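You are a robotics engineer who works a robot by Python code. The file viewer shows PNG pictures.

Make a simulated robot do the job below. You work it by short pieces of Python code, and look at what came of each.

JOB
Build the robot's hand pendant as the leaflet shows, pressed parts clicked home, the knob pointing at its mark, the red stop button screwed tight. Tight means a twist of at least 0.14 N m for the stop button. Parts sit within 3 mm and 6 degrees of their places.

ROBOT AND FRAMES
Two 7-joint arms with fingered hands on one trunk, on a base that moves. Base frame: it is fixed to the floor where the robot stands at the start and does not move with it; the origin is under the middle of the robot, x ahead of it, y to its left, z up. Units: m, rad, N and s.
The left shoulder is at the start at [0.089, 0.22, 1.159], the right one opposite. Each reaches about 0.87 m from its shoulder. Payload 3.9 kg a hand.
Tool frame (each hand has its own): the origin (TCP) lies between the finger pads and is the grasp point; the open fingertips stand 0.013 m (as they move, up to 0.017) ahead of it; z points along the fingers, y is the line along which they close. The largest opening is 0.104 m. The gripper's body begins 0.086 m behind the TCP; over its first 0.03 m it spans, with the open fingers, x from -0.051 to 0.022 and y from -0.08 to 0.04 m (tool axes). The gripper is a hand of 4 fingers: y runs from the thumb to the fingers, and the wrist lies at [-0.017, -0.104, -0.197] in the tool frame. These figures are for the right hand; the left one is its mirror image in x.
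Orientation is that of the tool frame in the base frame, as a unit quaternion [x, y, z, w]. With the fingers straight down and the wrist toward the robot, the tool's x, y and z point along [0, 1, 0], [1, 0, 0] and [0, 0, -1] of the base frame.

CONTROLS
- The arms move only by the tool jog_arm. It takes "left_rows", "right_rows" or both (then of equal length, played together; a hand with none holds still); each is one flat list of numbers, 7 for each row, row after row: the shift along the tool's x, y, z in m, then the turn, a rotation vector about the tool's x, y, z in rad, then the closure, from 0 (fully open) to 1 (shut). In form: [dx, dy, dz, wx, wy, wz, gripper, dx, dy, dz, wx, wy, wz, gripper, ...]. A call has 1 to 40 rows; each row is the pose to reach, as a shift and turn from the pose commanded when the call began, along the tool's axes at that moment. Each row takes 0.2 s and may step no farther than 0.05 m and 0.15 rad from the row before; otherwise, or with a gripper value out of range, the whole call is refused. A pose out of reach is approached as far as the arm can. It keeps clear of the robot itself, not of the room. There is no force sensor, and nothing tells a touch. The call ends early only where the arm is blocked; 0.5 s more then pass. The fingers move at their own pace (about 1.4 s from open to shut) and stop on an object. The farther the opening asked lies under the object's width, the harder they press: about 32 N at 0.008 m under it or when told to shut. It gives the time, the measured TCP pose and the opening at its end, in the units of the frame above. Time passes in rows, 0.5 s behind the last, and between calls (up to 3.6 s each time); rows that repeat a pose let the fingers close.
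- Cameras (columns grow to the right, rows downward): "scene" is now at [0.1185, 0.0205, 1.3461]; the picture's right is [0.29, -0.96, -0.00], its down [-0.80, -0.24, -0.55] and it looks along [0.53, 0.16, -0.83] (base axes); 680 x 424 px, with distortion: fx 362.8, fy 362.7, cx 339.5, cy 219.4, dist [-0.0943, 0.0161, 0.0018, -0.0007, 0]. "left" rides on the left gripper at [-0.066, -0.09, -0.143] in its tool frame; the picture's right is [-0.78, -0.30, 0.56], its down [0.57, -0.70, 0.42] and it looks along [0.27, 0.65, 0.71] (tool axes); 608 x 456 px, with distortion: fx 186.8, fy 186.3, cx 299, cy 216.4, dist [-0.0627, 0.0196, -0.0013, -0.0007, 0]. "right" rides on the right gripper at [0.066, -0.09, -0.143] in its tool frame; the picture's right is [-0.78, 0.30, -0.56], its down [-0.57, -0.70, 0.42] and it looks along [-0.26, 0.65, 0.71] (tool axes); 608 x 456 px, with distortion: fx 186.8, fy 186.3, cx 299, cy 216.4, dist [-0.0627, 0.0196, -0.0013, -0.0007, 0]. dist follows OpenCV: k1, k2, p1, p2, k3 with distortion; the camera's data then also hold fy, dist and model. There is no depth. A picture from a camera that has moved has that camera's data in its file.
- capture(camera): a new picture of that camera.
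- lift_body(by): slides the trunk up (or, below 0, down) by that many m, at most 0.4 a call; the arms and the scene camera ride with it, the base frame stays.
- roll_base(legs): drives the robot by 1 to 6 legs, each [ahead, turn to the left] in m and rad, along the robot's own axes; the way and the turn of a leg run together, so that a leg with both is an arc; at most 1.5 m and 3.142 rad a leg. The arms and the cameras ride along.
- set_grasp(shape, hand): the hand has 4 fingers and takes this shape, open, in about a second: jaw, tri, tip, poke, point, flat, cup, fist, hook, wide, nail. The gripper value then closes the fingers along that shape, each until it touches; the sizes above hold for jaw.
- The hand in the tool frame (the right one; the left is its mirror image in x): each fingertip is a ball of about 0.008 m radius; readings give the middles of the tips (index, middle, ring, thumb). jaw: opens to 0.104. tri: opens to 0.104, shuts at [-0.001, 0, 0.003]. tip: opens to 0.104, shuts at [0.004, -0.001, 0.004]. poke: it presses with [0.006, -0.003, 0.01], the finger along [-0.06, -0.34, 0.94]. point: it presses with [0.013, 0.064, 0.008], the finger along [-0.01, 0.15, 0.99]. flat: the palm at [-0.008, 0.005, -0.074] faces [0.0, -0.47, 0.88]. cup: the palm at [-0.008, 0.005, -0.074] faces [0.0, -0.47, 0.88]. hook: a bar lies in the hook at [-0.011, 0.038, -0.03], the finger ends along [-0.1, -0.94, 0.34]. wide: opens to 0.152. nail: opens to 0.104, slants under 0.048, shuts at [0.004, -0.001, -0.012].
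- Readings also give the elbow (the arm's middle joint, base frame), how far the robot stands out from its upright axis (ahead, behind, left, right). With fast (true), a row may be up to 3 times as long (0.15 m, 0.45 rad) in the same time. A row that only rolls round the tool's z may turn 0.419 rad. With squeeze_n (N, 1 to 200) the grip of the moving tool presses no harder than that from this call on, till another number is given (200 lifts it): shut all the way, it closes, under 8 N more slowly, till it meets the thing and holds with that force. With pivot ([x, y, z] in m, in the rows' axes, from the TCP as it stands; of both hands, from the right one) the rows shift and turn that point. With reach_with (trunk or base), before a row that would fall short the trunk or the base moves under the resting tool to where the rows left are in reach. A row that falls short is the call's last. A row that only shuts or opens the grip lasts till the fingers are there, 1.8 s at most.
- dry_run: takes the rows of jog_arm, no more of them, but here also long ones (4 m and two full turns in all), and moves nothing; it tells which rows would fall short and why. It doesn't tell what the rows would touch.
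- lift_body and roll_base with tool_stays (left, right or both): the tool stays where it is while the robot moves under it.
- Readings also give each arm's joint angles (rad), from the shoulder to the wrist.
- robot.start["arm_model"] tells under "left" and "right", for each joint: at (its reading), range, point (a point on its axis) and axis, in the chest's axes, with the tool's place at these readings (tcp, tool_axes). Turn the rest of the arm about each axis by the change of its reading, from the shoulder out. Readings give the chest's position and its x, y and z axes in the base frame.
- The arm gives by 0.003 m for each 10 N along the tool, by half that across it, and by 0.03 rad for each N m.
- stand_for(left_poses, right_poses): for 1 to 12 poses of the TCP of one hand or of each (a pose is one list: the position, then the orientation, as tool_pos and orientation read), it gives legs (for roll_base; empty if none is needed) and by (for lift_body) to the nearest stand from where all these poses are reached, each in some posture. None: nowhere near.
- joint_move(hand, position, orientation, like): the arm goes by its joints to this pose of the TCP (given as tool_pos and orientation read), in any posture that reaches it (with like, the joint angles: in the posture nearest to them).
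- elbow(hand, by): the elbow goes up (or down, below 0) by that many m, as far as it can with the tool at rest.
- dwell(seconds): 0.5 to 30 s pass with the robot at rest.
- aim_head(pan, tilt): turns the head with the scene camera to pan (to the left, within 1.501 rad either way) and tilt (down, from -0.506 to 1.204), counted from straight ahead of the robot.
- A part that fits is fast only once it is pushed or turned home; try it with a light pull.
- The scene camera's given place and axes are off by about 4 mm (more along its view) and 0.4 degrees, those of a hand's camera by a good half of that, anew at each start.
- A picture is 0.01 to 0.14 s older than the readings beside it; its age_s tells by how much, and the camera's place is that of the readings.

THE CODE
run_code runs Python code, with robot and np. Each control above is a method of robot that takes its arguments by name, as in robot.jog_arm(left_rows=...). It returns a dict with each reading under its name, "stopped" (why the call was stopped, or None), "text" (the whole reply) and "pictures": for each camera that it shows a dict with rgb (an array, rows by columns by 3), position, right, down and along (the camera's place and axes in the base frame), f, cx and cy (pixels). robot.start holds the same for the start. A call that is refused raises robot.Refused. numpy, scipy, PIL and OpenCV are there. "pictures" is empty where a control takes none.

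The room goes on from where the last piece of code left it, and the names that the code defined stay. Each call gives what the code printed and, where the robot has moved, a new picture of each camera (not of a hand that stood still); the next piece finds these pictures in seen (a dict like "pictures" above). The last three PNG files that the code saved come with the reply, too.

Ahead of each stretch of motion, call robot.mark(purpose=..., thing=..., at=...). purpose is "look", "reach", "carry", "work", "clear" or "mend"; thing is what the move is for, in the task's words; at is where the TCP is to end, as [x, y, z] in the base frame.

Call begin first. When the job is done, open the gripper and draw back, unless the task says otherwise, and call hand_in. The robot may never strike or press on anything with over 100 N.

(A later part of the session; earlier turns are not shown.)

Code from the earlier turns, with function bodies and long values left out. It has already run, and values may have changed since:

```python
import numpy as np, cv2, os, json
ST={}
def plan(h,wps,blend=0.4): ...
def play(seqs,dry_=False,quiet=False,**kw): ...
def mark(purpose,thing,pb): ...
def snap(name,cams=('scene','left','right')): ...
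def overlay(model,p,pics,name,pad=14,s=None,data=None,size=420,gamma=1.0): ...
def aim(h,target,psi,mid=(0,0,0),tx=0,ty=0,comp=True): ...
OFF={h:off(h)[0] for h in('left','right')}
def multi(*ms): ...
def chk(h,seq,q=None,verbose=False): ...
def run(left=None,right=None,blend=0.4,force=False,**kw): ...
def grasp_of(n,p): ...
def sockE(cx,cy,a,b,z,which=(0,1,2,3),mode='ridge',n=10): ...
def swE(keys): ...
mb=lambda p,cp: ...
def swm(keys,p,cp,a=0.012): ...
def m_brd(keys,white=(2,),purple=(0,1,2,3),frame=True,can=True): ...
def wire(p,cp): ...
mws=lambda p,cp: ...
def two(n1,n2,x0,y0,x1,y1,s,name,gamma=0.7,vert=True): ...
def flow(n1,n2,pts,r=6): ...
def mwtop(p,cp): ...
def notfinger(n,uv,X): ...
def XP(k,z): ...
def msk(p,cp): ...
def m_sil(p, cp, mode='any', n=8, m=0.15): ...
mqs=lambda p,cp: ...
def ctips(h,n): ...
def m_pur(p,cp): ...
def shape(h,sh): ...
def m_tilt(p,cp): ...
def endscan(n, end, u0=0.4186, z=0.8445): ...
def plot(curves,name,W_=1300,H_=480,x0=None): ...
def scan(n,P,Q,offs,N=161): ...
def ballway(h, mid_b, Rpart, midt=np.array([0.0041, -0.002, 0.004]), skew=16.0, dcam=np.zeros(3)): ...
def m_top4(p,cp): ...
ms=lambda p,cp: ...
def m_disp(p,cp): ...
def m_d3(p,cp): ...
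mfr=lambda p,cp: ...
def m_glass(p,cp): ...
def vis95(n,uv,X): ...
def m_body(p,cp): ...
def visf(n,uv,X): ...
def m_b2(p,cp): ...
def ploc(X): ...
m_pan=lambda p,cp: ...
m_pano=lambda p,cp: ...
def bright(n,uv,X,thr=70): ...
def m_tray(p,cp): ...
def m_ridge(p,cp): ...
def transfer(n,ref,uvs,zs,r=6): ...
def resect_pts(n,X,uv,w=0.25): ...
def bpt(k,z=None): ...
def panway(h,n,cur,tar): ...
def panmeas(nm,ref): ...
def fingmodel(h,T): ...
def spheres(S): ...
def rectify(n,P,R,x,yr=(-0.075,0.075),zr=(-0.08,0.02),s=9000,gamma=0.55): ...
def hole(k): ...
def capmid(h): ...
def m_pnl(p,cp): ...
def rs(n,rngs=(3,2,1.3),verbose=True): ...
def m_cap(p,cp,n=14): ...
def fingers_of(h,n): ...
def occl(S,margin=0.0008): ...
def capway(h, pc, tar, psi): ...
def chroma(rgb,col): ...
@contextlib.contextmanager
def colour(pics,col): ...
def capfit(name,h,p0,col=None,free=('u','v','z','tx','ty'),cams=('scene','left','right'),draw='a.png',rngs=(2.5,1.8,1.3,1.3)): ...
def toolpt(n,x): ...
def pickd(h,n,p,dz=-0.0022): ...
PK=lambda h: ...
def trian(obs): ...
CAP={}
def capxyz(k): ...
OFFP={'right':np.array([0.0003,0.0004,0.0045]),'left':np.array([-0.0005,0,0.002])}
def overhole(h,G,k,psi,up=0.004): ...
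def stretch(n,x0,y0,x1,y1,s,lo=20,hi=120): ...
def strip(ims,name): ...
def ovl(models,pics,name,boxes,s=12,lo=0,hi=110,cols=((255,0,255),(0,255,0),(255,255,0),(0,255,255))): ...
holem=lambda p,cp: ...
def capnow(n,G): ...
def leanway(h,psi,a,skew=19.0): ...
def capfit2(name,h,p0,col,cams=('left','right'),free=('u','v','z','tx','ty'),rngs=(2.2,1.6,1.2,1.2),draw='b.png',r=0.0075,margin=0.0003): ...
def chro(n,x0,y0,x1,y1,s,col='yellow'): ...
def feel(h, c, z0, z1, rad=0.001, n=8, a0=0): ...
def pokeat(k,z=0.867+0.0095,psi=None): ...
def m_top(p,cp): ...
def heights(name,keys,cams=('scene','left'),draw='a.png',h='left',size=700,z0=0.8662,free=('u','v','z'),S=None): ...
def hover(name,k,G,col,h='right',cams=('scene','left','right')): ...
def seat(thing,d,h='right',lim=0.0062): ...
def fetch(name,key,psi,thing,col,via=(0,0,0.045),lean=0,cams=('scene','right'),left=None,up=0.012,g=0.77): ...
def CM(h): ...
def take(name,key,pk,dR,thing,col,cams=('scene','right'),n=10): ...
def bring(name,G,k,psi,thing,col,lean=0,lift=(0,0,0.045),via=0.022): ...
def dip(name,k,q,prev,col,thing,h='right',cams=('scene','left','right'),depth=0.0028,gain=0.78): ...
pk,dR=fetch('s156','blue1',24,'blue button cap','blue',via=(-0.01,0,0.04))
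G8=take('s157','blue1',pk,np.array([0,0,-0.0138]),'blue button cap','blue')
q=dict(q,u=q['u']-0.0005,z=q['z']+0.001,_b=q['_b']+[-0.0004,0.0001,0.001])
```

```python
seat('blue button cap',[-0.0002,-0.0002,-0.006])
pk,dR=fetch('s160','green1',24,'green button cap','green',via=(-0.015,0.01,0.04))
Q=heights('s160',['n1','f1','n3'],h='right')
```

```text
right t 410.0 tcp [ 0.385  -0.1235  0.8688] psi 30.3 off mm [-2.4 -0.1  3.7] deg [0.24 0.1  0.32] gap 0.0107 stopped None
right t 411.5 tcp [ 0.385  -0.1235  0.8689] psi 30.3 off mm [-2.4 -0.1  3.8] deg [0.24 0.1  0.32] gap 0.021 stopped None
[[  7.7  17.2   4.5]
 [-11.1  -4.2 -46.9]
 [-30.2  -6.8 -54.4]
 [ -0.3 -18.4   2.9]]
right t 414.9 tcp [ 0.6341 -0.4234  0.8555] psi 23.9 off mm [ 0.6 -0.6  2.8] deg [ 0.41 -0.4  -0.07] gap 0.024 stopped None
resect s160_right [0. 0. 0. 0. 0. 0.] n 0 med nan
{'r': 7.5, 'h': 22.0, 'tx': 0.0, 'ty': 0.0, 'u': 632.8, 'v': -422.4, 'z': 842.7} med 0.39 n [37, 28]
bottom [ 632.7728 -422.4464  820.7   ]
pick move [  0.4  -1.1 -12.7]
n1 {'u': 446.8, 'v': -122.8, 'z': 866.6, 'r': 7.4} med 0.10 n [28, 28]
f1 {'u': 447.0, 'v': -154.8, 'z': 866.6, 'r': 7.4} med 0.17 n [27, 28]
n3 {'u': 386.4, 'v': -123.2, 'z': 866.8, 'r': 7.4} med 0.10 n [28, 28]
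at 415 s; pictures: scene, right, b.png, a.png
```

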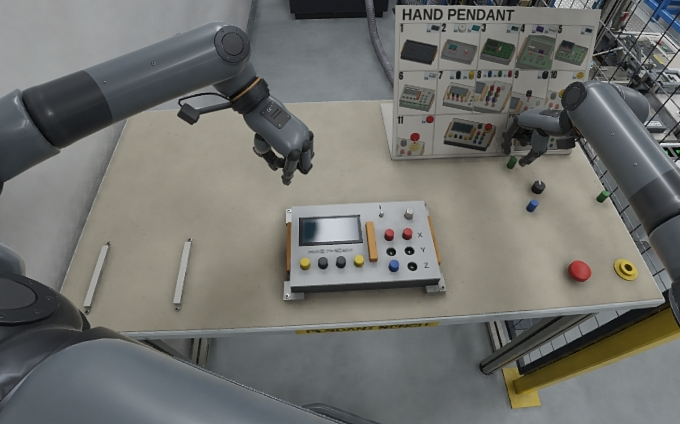

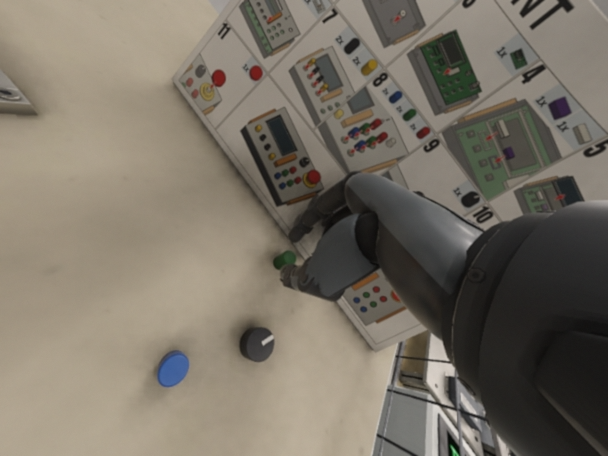

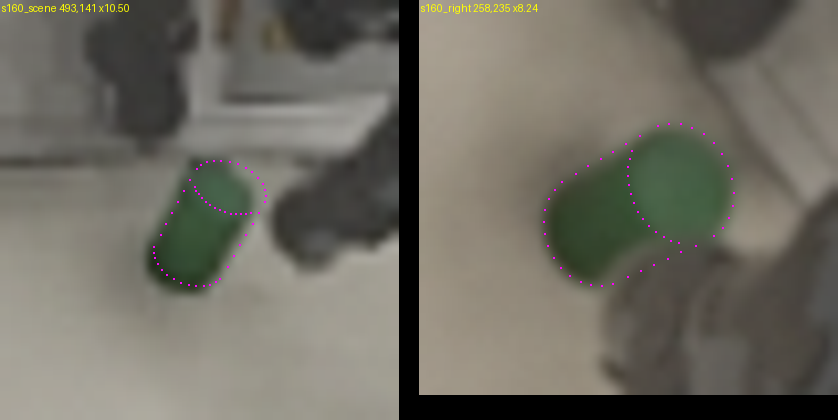

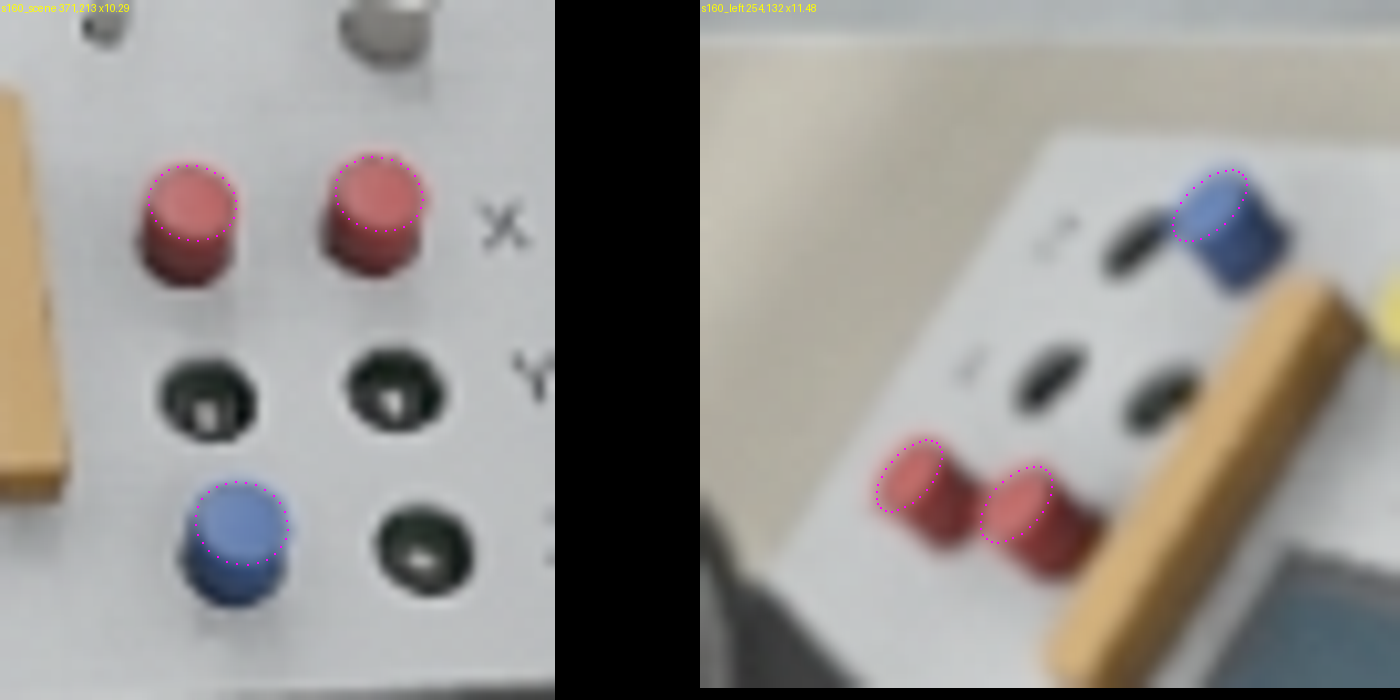

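```python
G9=take('s161','green1',pk,np.array([0,-0.0005,-0.013]),'green button cap','green',cams=('right',))
G9=(G9[0],(G9[1]+np.array([0.0015,-0.0009,0.0008]))/2)
OFFP['right']=np.array([-0.0007,0.0005,0.0035])
q=bring('s162',G9,'n2',27,'green button cap','green',lift=(-0.008,0.005,0.05),via=0.024)
```

```text
right t 416.1 tcp [ 0.6343 -0.4226  0.8428] psi 23.9 off mm [0.8 0.6 3.1] deg [ 0.41 -0.4  -0.07] gap 0.024 stopped None
right t 417.2 tcp [ 0.6345 -0.4225  0.8429] psi 23.9 off mm [0.9 0.7 3.2] deg [ 0.41 -0.4  -0.07] gap 0.0123 stopped None
[[  8.   10.4   4.3]
 [-11.7  -3.1 -48.6]
 [-30.5  -7.3 -56.3]
 [ -1.1 -14.7   1.9]]
{'r': 7.5, 'h': 22.0, 'tx': 0.0, 'ty': 0.0, 'u': 632.3, 'v': -423.0, 'z': 842.7} med 0.17 n [21]
bottom [ 632.2758 -422.9812  820.7   ]
in hand [ 0.3 -2.1  0.2]
right t 420.8 tcp [ 0.4176 -0.1236  0.8794] psi 26.9 off mm [-0.8  0.1  3.8] deg [ 0.17 -0.15 -0.13] gap 0.009 stopped None
carried top [ 415.9 -122.5  879. ] tilt -0.2 0.3 bottom [ 415.8 -122.6  857. ]
{'r': 7.4, 'h': 22.0, 'tx': -3.27, 'ty': 0.62, 'u': 417.6, 'v': -123.3, 'z': 877.2} med 0.25 n [30, 15, 22]
   bottom [ 417.3 -124.6  855.2]
ballmid [ 414.2 -120.3  876.3] hole [ 416.  -123.1  853.6] foot to hole [-1.4  1.5 -1.6]
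at 421 s; pictures: scene, right, b.png, a.png
```

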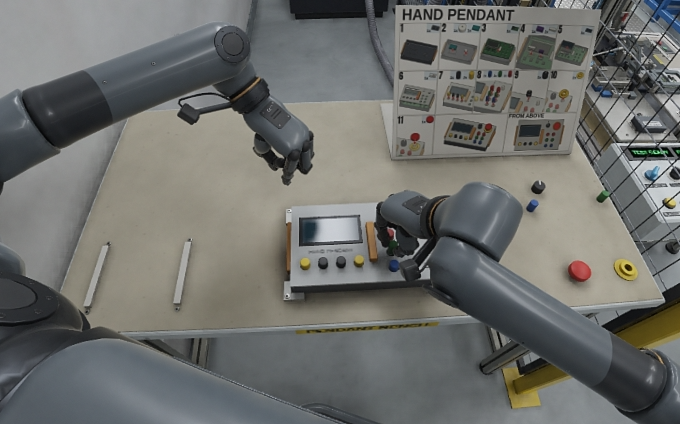

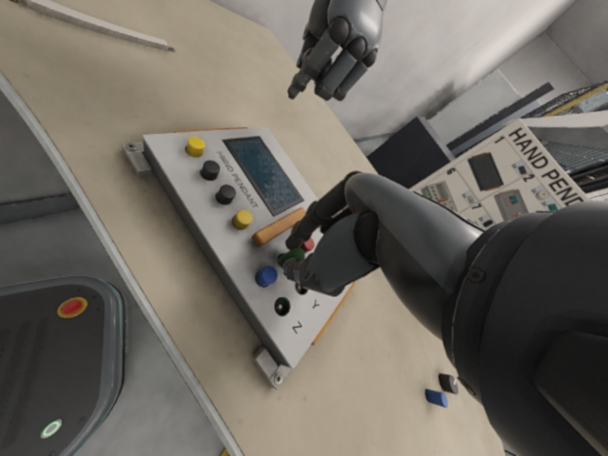

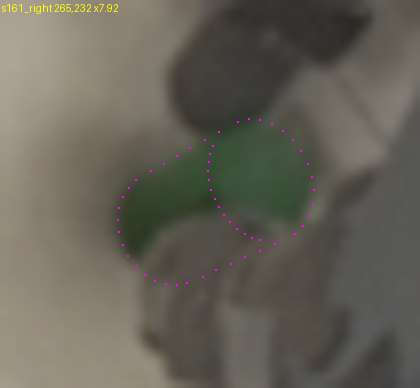

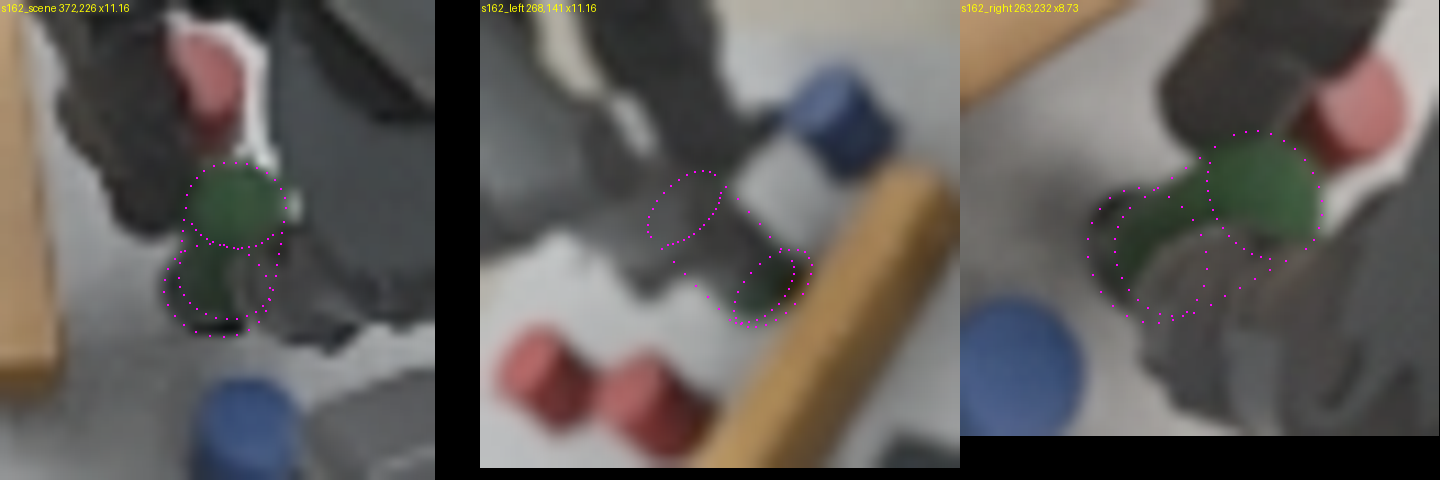

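```python
for z in (0.879,0.8782):
    q=capfit2('s162','right',dict(u=0.4165,v=-0.123,z=z),'green',cams=('scene','left','right'),free=('u','v','tx','ty'),draw=None,r=0.0074)
q2,e=dip('s163','n2',q,'s162','green','green button cap')
```

```text
{'r': 7.4, 'h': 22.0, 'tx': -1.78, 'ty': 2.9, 'u': 416.7, 'v': -123.5, 'z': 879.0} med 0.36 n [33, 6, 24]
   bottom [ 415.6 -124.1  857. ]
{'r': 7.4, 'h': 22.0, 'tx': -2.59, 'ty': 0.07, 'u': 416.9, 'v': -123.2, 'z': 878.2} med 0.31 n [31, 11, 21]
   bottom [ 416.9 -124.2  856.2]
right t 421.8 tcp [ 0.4172 -0.123   0.8752] psi 26.9 off mm [-0.5 -0.2  5. ] deg [ 0.26 -0.39 -0.09] gap 0.0091 stopped None
carried top [ 416.1 -122.5  875.1] tilt -2.6 -0.2 bottom [ 416.1 -123.5  853.2]
expected top 872.8 hole [ 416.  -123.1  853.6]
{'r': 7.4, 'h': 20.5, 'tx': -5.54, 'ty': -0.21, 'u': 416.8, 'v': -122.5, 'z': 874.2} med 0.29 n [25, 5, 20]
   bottom [ 416.9 -124.5  853.8]
at 422 s; pictures: scene, right, a.png
```

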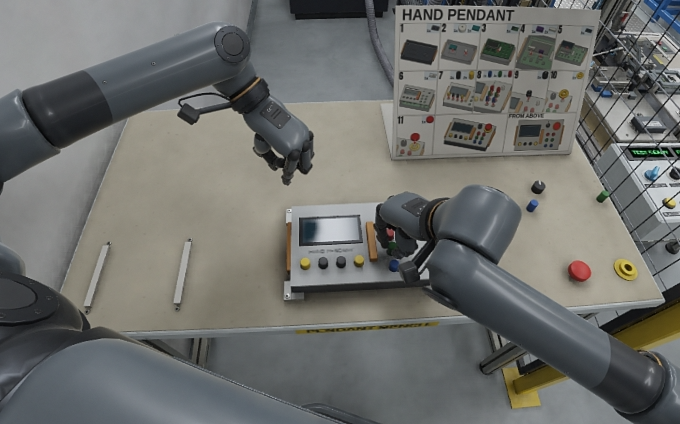

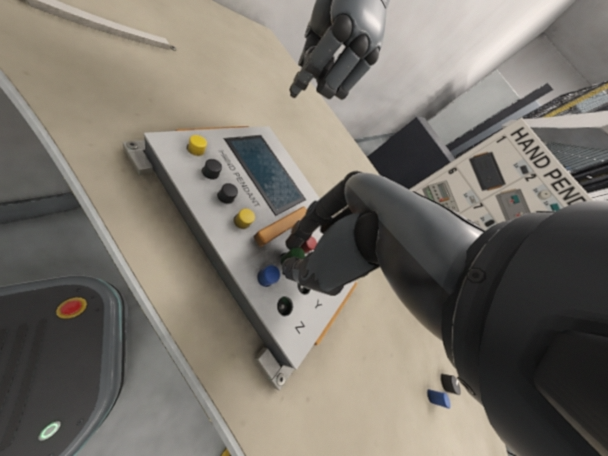

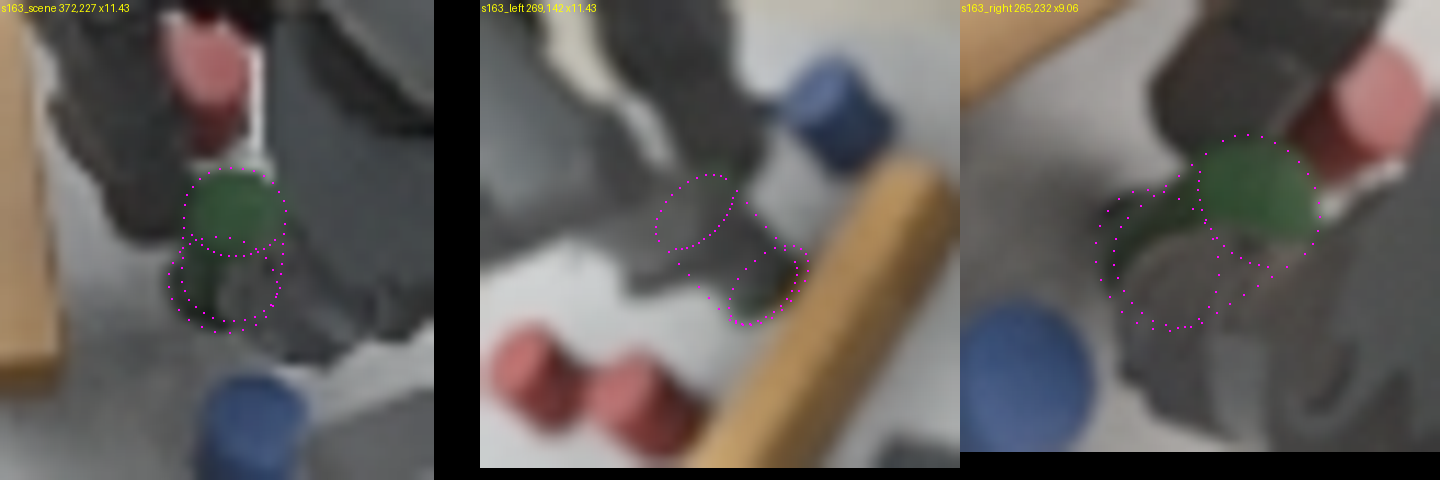

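```python
p0=ST['right'][:3].copy()
G=grasp_of('s162_right',dict(q,psi=0))
mark('mend','green button cap',p0+[-0.0005,0.001,-0.0007])
r=run(right=[dict(p=p0+[0,0.0002,0.0022],v=0.012),dict(p=p0+[-0.0006,0.0013,0.002],v=0.005),dict(p=p0+[-0.0005,0.001,-0.0007],v=0.008)],blend=0.2)
def check(name,k,G,col,h='right',cams=('scene','left','right')):
    snap(name,cams);H=hole(k)
    for c in cams: rs(name+'_'+c,verbose=False)
    e=capnow(name+'_'+h,G);print('hole',np.round(H*1e3,1))
    q2=capfit2(name,h,dict(u=e['u'],v=e['v'],z=e['z']+0.0005,h=min(0.022,e['z']-0.8536+0.001)),col,cams=cams,draw=None,r=0.0074)
    overlay(multi((m_cap,q2),(holem,dict(c=H))),{},[name+'_'+c for c in cams],'a.png',gamma=0.7,size=480)
    return q2,e
q2,e=check('s164','n2',G,'green')
```

```text
right t 423.2 tcp [ 0.4157 -0.1215  0.8758] psi 26.9 off mm [-1.4  0.4  6.3] deg [ 0.26 -0.39 -0.09] gap 0.0091 stopped None
carried top [ 415.3 -121.2  874.3] tilt -2.6 -0.2 bottom [ 415.4 -122.2  852.3]
hole [ 416.  -123.1  853.6]
{'r': 7.4, 'h': 21.7, 'tx': -5.63, 'ty': -7.31, 'u': 415.9, 'v': -121.7, 'z': 874.0} med 0.28 n [26, 8, 16]
   bottom [ 418.7 -123.8  852.6]
at 423 s; pictures: scene, a.png
```

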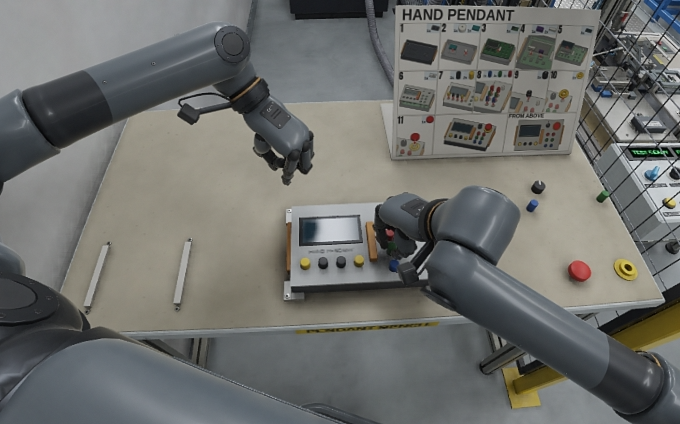

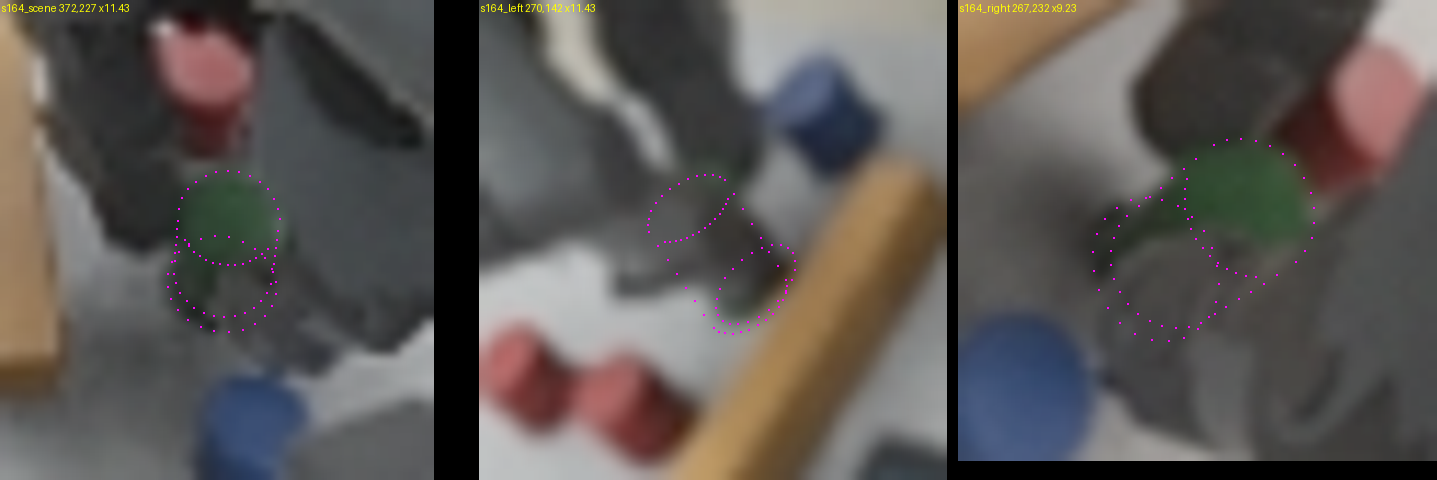

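```python
p0=ST['right'][:3].copy()
mark('mend','green button cap',p0+[-0.0008,0.0006,0.0045])
r=run(right=[dict(p=p0+[0,0,0.0045],v=0.015),dict(p=p0+[-0.0008,0.0006,0.0045],v=0.005)],blend=0.2)
snap('s165')
for c in('scene','left','right'): rs('s165_'+c,verbose=False)
e=capnow('s165_right',G);H=hole('n2');print(H*1e3);T=ctips('right','s165_right');print(T[[0,3]]*1e3)
for tx,ty in((-3,-1),(-6,-5),(-9,-8)):
    q=capfit2('s165','right',dict(u=e['u'],v=e['v'],z=e['z'],tx=tx,ty=ty),'green',cams=('scene','left','right'),free=('u','v','tx','ty'),draw=None,r=0.0074)
pics=['s165_scene','s165_right']
ovl([(m_cap,q),(holem,dict(c=H))],pics,'a.png',[(375,228,410,263),(270,238,305,273)],s=18,hi=90)
with colour(pics,'green'):ovl([(m_cap,q),(holem,dict(c=H))],pics,'b.png',[(375,228,410,263),(270,238,305,273)],s=18,lo=58,hi=100)
```

```text
right t 424.3 tcp [ 0.4148 -0.121   0.8775] psi 27.0 off mm [-1.6  0.3  3.5] deg [ 0.25 -0.23  0.02] gap 0.0098 stopped None
carried top [ 414.4 -121.1  876.6] tilt -2.6 -0.1 bottom [ 414.4 -122.1  854.6]
[ 415.9567 -123.0913  853.6   ]
[[ 420.7492 -108.6541  873.6516]
 [ 402.1006 -127.1379  875.2239]]
{'r': 7.4, 'h': 22.0, 'tx': -3.65, 'ty': 1.7, 'u': 415.1, 'v': -121.4, 'z': 876.6} med 0.25 n [26, 9, 22]
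   bottom [ 414.4 -122.8  854.7]
{'r': 7.4, 'h': 22.0, 'tx': -3.66, 'ty': 1.3, 'u': 415.0, 'v': -121.3, 'z': 876.6} med 0.25 n [25, 9, 23]
   bottom [ 414.5 -122.7  854.7]
{'r': 7.4, 'h': 22.0, 'tx': -3.69, 'ty': 0.14, 'u': 414.9, 'v': -121.3, 'z': 876.6} med 0.26 n [25, 9, 23]
   bottom [ 414.9 -122.7  854.7]
at 424 s; pictures: scene, a.png, b.png
```

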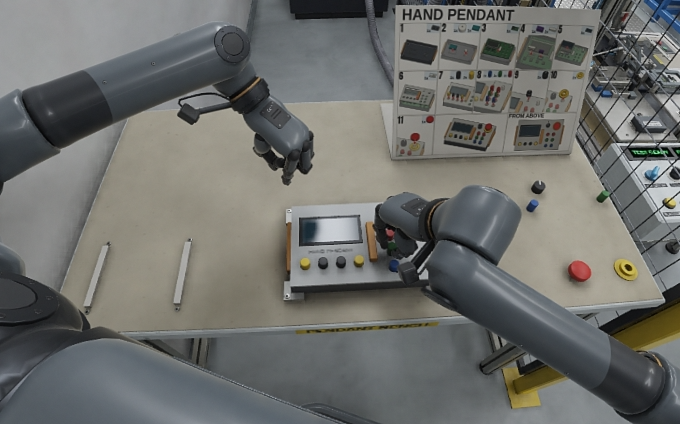

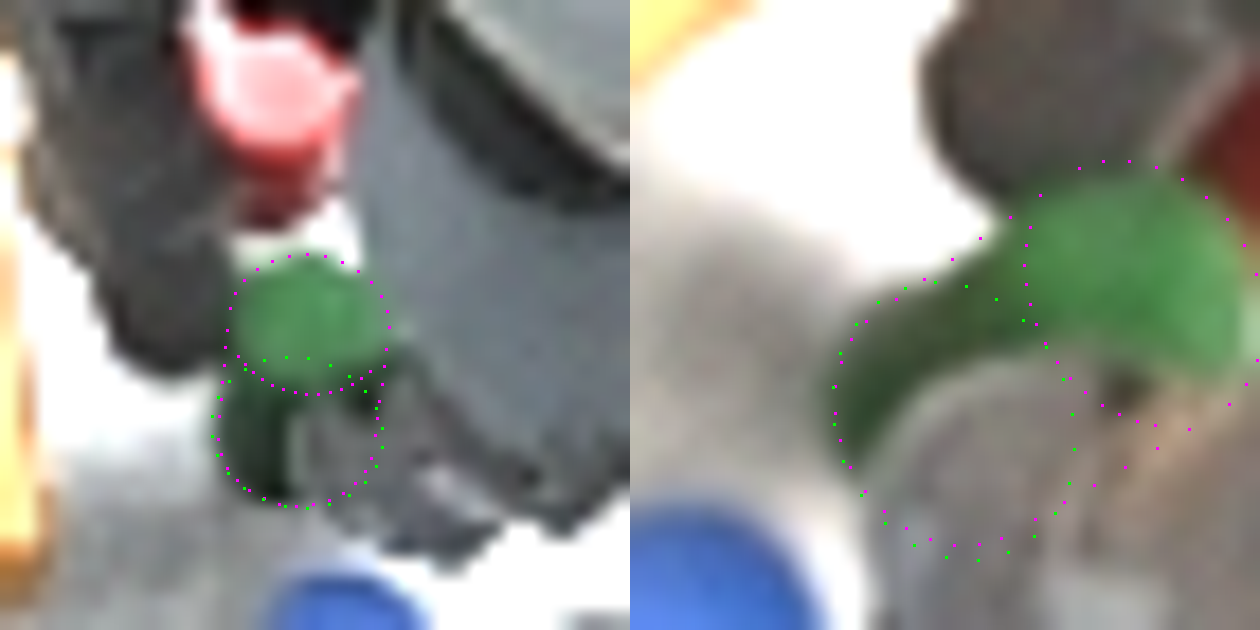

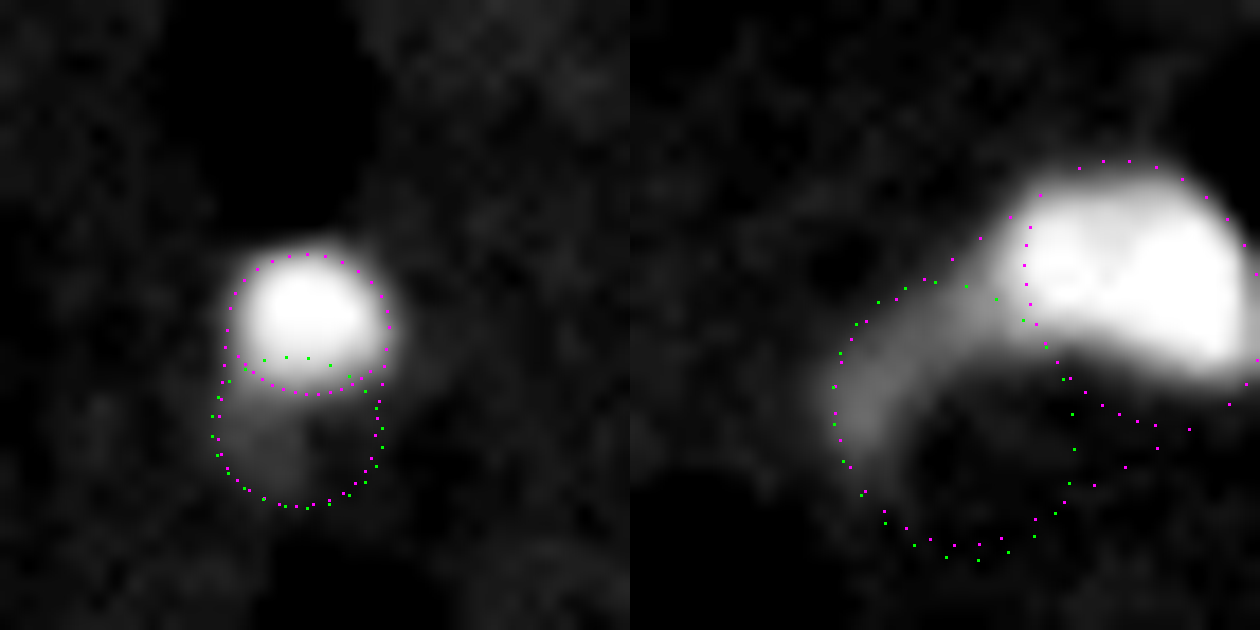

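```python
G=grasp_of('s165_right',dict(q,psi=0))
p0=ST['right'][:3].copy()
mark('mend','green button cap',p0+[0.0005,-0.0002,-0.005])
sq=feel('right',p0[:2]+[0.0005,-0.0002],p0[2]-0.0022,p0[2]-0.0035,rad=0.0009,n=7,a0=180)
x=sq[-1].copy();x[2]-=0.0012
r=play({'right':np.vstack([sq,x])})
q2,e=check('s166','n2',G,'green')
```

```text
right t 427.0 tcp [ 0.4154 -0.1215  0.8732] psi 27.0 off mm [-1.4 -0.1  3.9] deg [ 0.09 -0.24  0.02] gap 0.0098 stopped None
carried top [ 415.8 -121.5  872.4] tilt -3.7 0.1 bottom [ 415.7 -122.9  850.5]
hole [ 416.  -123.1  853.6]
{'r': 7.4, 'h': 19.8, 'tx': -7.6, 'ty': 3.69, 'u': 416.7, 'v': -120.8, 'z': 872.0} med 0.12 n [21, 5, 20]
   bottom [ 415.4 -123.4  852.4]
at 427 s; pictures: scene, right, a.png
```

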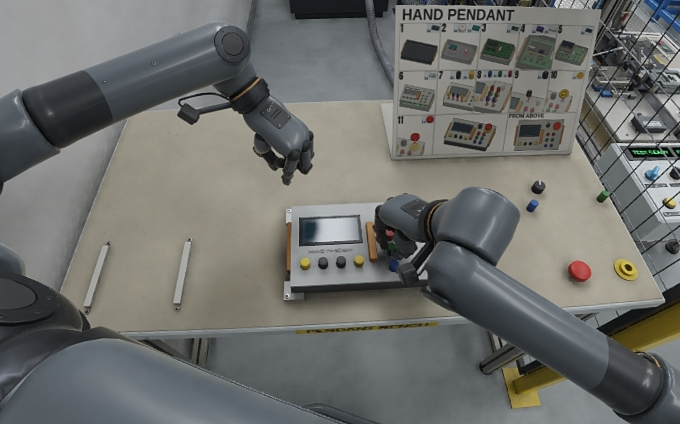

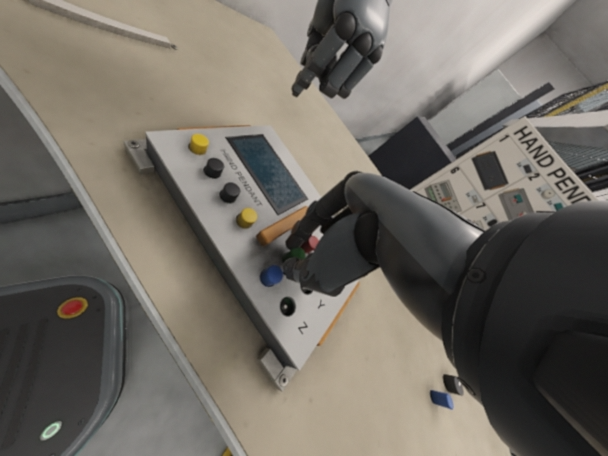

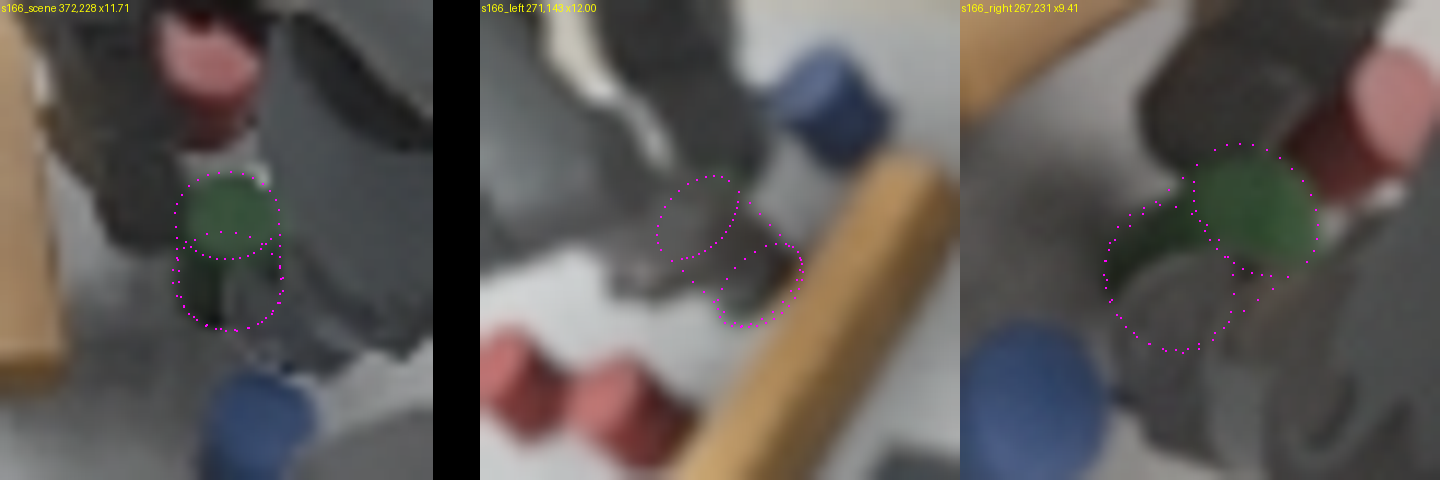

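```python
seat('green button cap',[0.0003,-0.0012,-0.0052])
for ps,a in((-15,-8),(-15,-12),(-20,-12),(-10,-12),(-15,-15),(-5,-15)):
    o=leanway('right',ps,a)
    pr=aim('right',capxyz('green2')+[0.001,-0.001,-0.0022+0.013],o['psi'],CM('right'),o['tx'],o['ty'])
    s=plan('right',[dict(d=[0,0,0.02],v=0.08),dict(d=[0.005,-0.01,0.03],g=0.77,v=0.15),dict(p=pr+[0,0.02,0.045],v=0.22,**o),dict(p=pr+[0,0,0.015],v=0.12),dict(p=pr,v=0.06),dict(d=[0,0,-0.013])])
    print(ps,a,end=' ');chk('right',s,verbose=True)
```

```text
right t 427.9 tcp [ 0.4171 -0.1229  0.8692] psi 27.0 off mm [-0.  -0.2  5.1] deg [ 0.09 -0.24  0.02] gap 0.0098 stopped None
right t 429.2 tcp [ 0.4171 -0.1232  0.8691] psi 26.9 off mm [-0.  -0.5  5. ] deg [ 0.17 -0.15 -0.09] gap 0.0185 stopped None
[[  7.9  14.4   4.4]
 [-11.6  -1.9 -56.6]
 [-29.9  -5.2 -63.6]
 [ -1.5 -19.4   1.8]]
-15 -8 right {'wall': 0.582, 'fence': 0.008, 'elbow_bench': 0.118, 'j6': -1.246, 'lim': 0.271} end q [ 0.64  0.84 -0.69  1.27  0.69 -0.82  0.37] elbow [ 0.09 -0.47  1.07]
-15 -12 right {'wall': 0.582, 'fence': 0.015, 'elbow_bench': 0.115, 'j6': -1.246, 'lim': 0.27} end q [ 0.62  0.84 -0.71  1.3   0.58 -0.82  0.43] elbow [ 0.09 -0.47  1.07]
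-20 -12 right {'wall': 0.582, 'fence': 0.012, 'elbow_bench': 0.115, 'j6': -1.249, 'lim': 0.27} end q [ 0.62  0.82 -0.71  1.29  0.5  -0.86  0.54] elbow [ 0.09 -0.47  1.06]
-10 -12 right {'wall': 0.582, 'fence': 0.018, 'elbow_bench': 0.115, 'j6': -1.244, 'lim': 0.271} end q [ 0.62  0.86 -0.71  1.3   0.67 -0.77  0.3 ] elbow [ 0.08 -0.47  1.07]
-15 -15 right {'wall': 0.582, 'fence': 0.02, 'elbow_bench': 0.112, 'j6': -1.247, 'lim': 0.27} end q [ 0.61  0.83 -0.73  1.31  0.49 -0.82  0.47] elbow [ 0.08 -0.47  1.06]
-5 -15 right {'wall': 0.582, 'fence': 0.026, 'elbow_bench': 0.112, 'j6': -1.243, 'lim': 0.27} end q [ 0.61  0.88 -0.72  1.32  0.68 -0.72  0.22] elbow [ 0.08 -0.48  1.07]
at 429 s; pictures: scene, right
```

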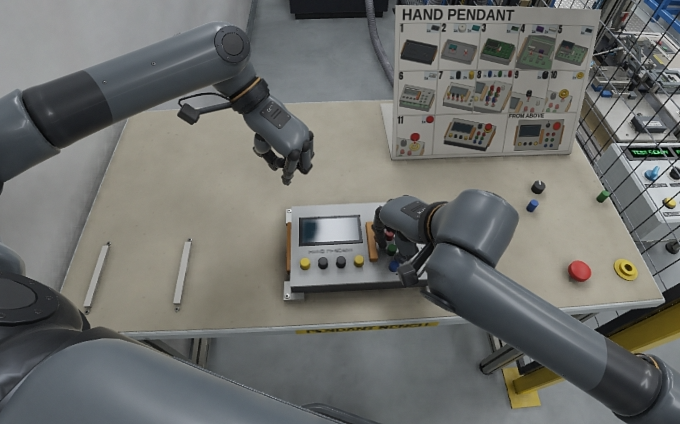

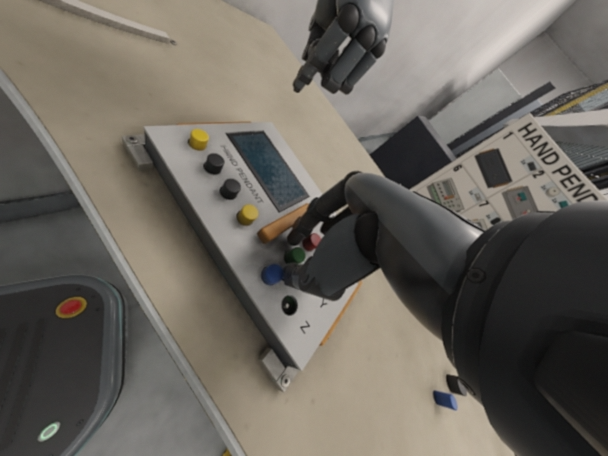

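```python
CAP['green2']['u']+=0.001;CAP['green2']['v']-=0.001
OFF['right']=np.array([0,0.0005,0.002])
pk,dR=fetch('s167','green2',-8,'green button cap','green',via=(-0.005,0.02,0.045),lean=-11,cams=('right',),up=0.013)
Q=heights('s167',['n1','f1','n2','n3'],h='right')
```

```text
right t 433.0 tcp [ 0.5364 -0.5959  0.8579] psi -8.3 off mm [ 2.1 -1.4  2.7] deg [ 0.3  -0.18  0.  ] gap 0.024 stopped None
resect s167_right [0. 0. 0. 0. 0. 0.] n 0 med nan
{'r': 7.5, 'h': 22.0, 'tx': 0.0, 'ty': 0.0, 'u': 533.7, 'v': -593.2, 'z': 842.7} med 0.22 n [31]
bottom [ 533.7199 -593.2498  820.7   ]
pick move [ -1.    0.6 -13.7]
n1 {'u': 446.7, 'v': -122.8, 'z': 866.7, 'r': 7.4} med 0.10 n [28, 28]
f1 {'u': 446.9, 'v': -154.8, 'z': 866.5, 'r': 7.4} med 0.10 n [28, 28]
n2 {'u': 416.7, 'v': -123.4, 'z': 866.9, 'r': 7.4} med 0.09 n [28, 28]
n3 {'u': 386.8, 'v': -123.7, 'z': 866.7, 'r': 7.4} med 0.18 n [28, 28]
at 433 s; pictures: scene, right, b.png, a.png
```

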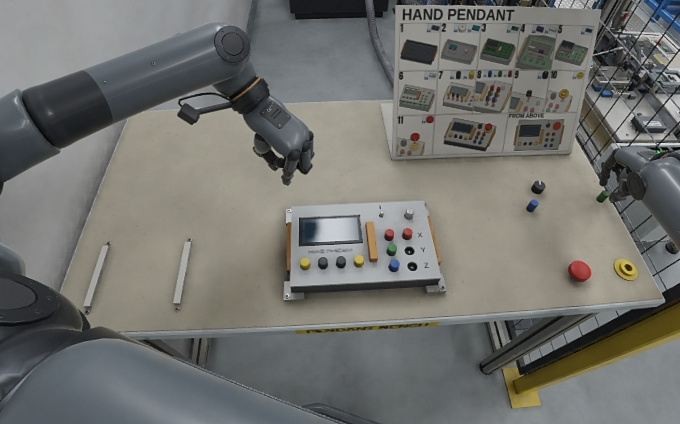

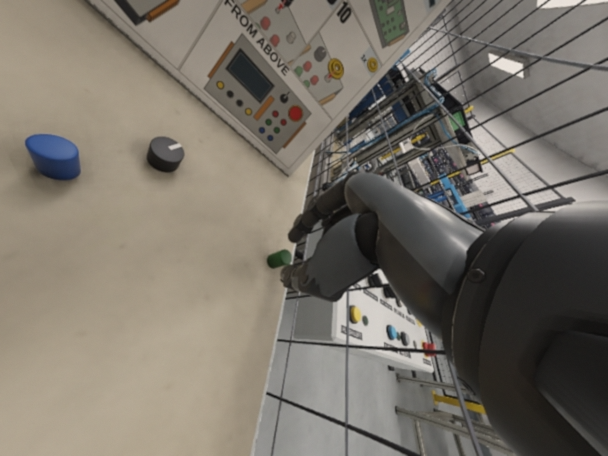

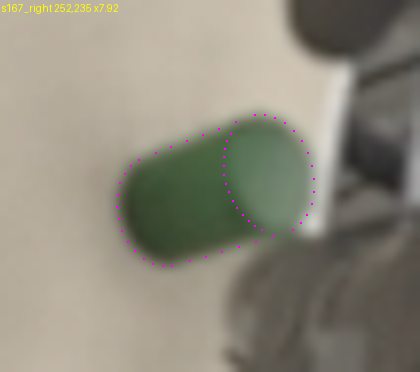

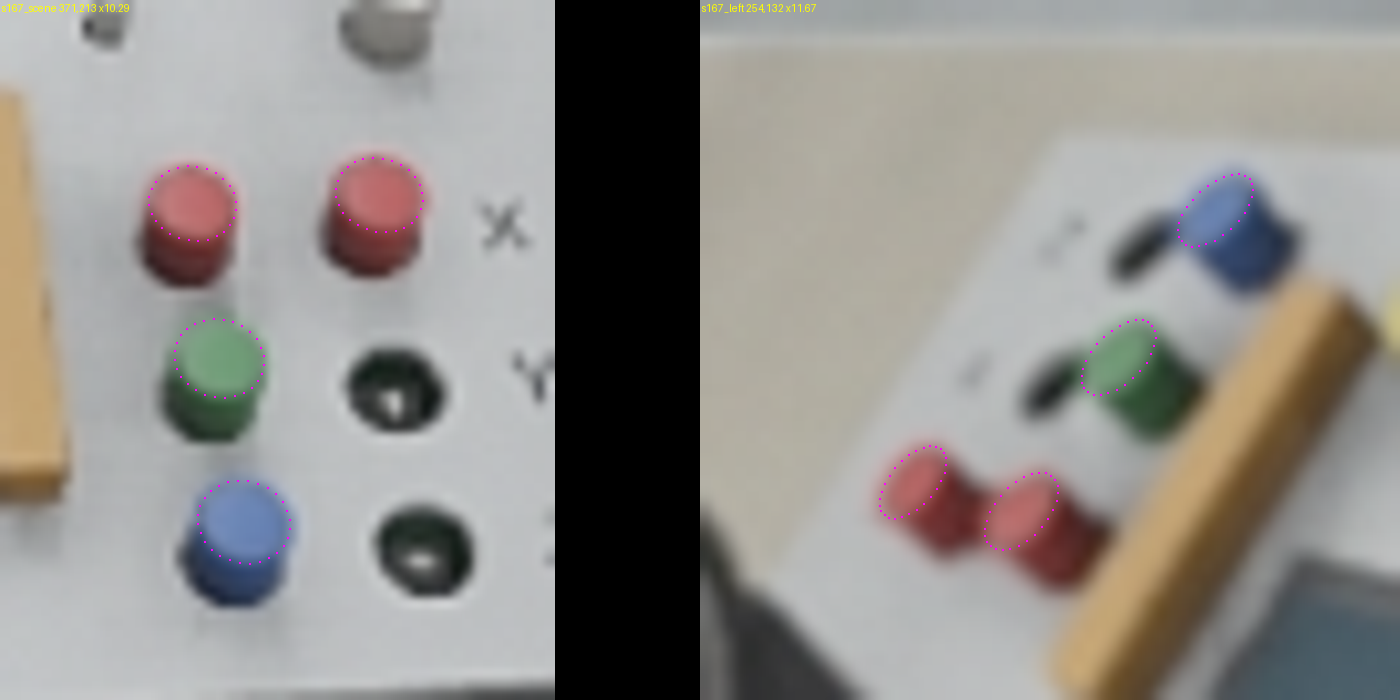

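```python
G10=take('s168','green2',pk,np.array([-0.0009,0.0011,-0.0133]),'green button cap','green',cams=('right',))
G10=(G10[0],(G10[1]+np.array([0.0005,-0.0012,0.0012]))/2)
q=bring('s169',G10,'f2',27,'green button cap','green',lean=-11,lift=(0,0.012,0.05),via=0.024)
```

```text
right t 434.2 tcp [ 0.5336 -0.5944  0.8442] psi -8.3 off mm [ 0.2 -1.   2.3] deg [ 0.36 -0.27  0.09] gap 0.024 stopped None
right t 435.7 tcp [ 0.5335 -0.5946  0.8442] psi -8.3 off mm [ 0.1 -1.2  2.3] deg [ 0.26 -0.33  0.09] gap 0.0096 stopped None
[[  8.1   9.2   4.1]
 [-11.3  -4.  -52.3]
 [-29.8  -7.8 -60.8]
 [ -1.6 -13.9   1.9]]
{'r': 7.5, 'h': 22.0, 'tx': 0.0, 'ty': 0.0, 'u': 531.7, 'v': -595.7, 'z': 842.7} med 0.39 n [19]
bottom [ 531.7341 -595.7262  820.7   ]
in hand [-0.9 -1.9  1.6]
right t 439.8 tcp [ 0.4163 -0.1544  0.8798] psi 26.8 off mm [-1.7 -0.   3.3] deg [ 0.46 -0.14  0.22] gap 0.0089 stopped None
carried top [ 414.8 -153.9  878.9] tilt 0.1 -0.0 bottom [ 414.8 -153.9  856.9]
{'r': 7.4, 'h': 22.0, 'tx': -5.68, 'ty': 6.04, 'u': 417.4, 'v': -153.5, 'z': 877.3} med 0.18 n [22, 13, 29]
   bottom [ 415.1 -155.7  855.5]
ballmid [ 412.7 -151.4  876.7] hole [ 416.2 -155.   853.6] foot to hole [ 1.1  0.7 -1.9]
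at 440 s; pictures: scene, right, b.png, a.png
```

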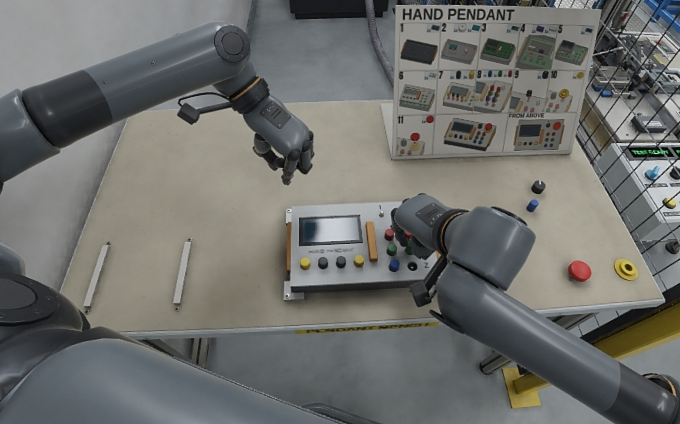

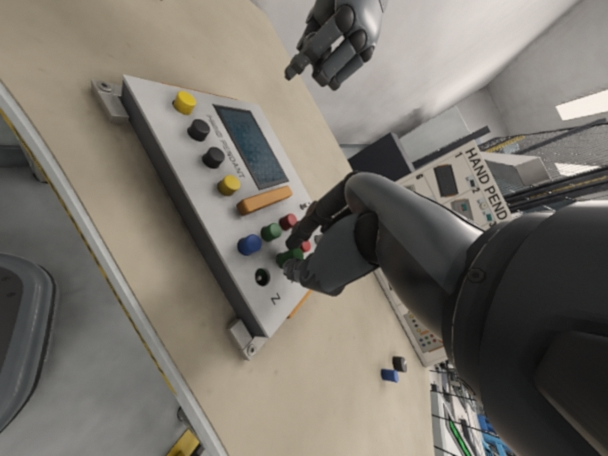

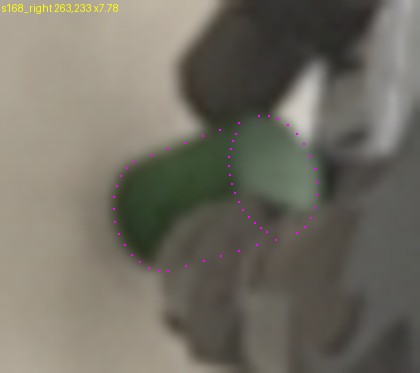

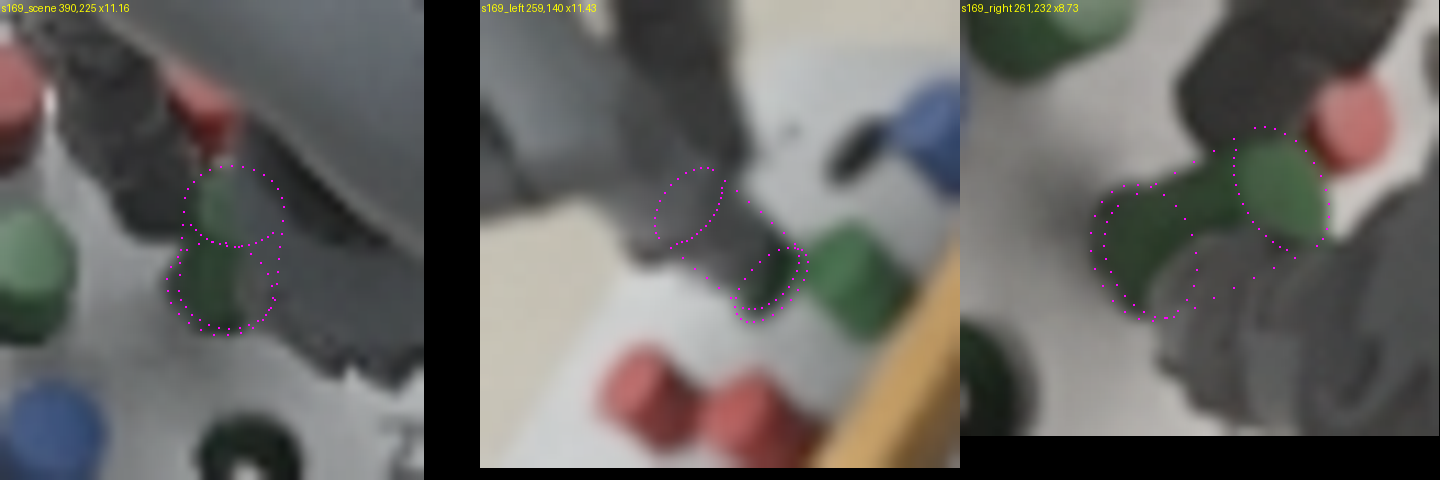

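```python
H=hole('f2')
for z in (0.879,0.878):
  for tx,ty in((0,0),(-5,5)):
    q=capfit2('s169','right',dict(u=0.416,v=-0.154,z=z,tx=tx,ty=ty),'green',cams=('scene','left','right'),free=('u','v','tx','ty'),draw=None,r=0.0073)
pics=['s169_scene','s169_right']
ovl([(m_cap,q),(holem,dict(c=H))],pics,'a.png',[(392,226,427,261),(268,238,303,273)],s=18,hi=90)
with colour(pics,'green'):ovl([(m_cap,q),(holem,dict(c=H))],pics,'b.png',[(392,226,427,261),(268,238,303,273)],s=18,lo=58,hi=100)
two('s168_right','s169_right',265,235,315,280,11,'c.png',vert=False,gamma=0.5)
```

```text
{'r': 7.3, 'h': 22.0, 'tx': -5.32, 'ty': 5.45, 'u': 415.8, 'v': -153.1, 'z': 879.0} med 0.32 n [21, 9, 29]
   bottom [ 413.7 -155.1  857.2]
{'r': 7.3, 'h': 22.0, 'tx': -5.42, 'ty': 5.69, 'u': 415.9, 'v': -153.1, 'z': 879.0} med 0.37 n [22, 10, 29]
   bottom [ 413.7 -155.2  857.2]
{'r': 7.3, 'h': 22.0, 'tx': -5.32, 'ty': 5.04, 'u': 416.7, 'v': -153.3, 'z': 878.0} med 0.22 n [22, 12, 29]
   bottom [ 414.8 -155.3  856.2]
{'r': 7.3, 'h': 22.0, 'tx': -5.41, 'ty': 5.6, 'u': 416.7, 'v': -153.3, 'z': 878.0} med 0.22 n [22, 12, 29]
   bottom [ 414.6 -155.3  856.2]
at 440 s; pictures: b.png, t.png, c.png
```

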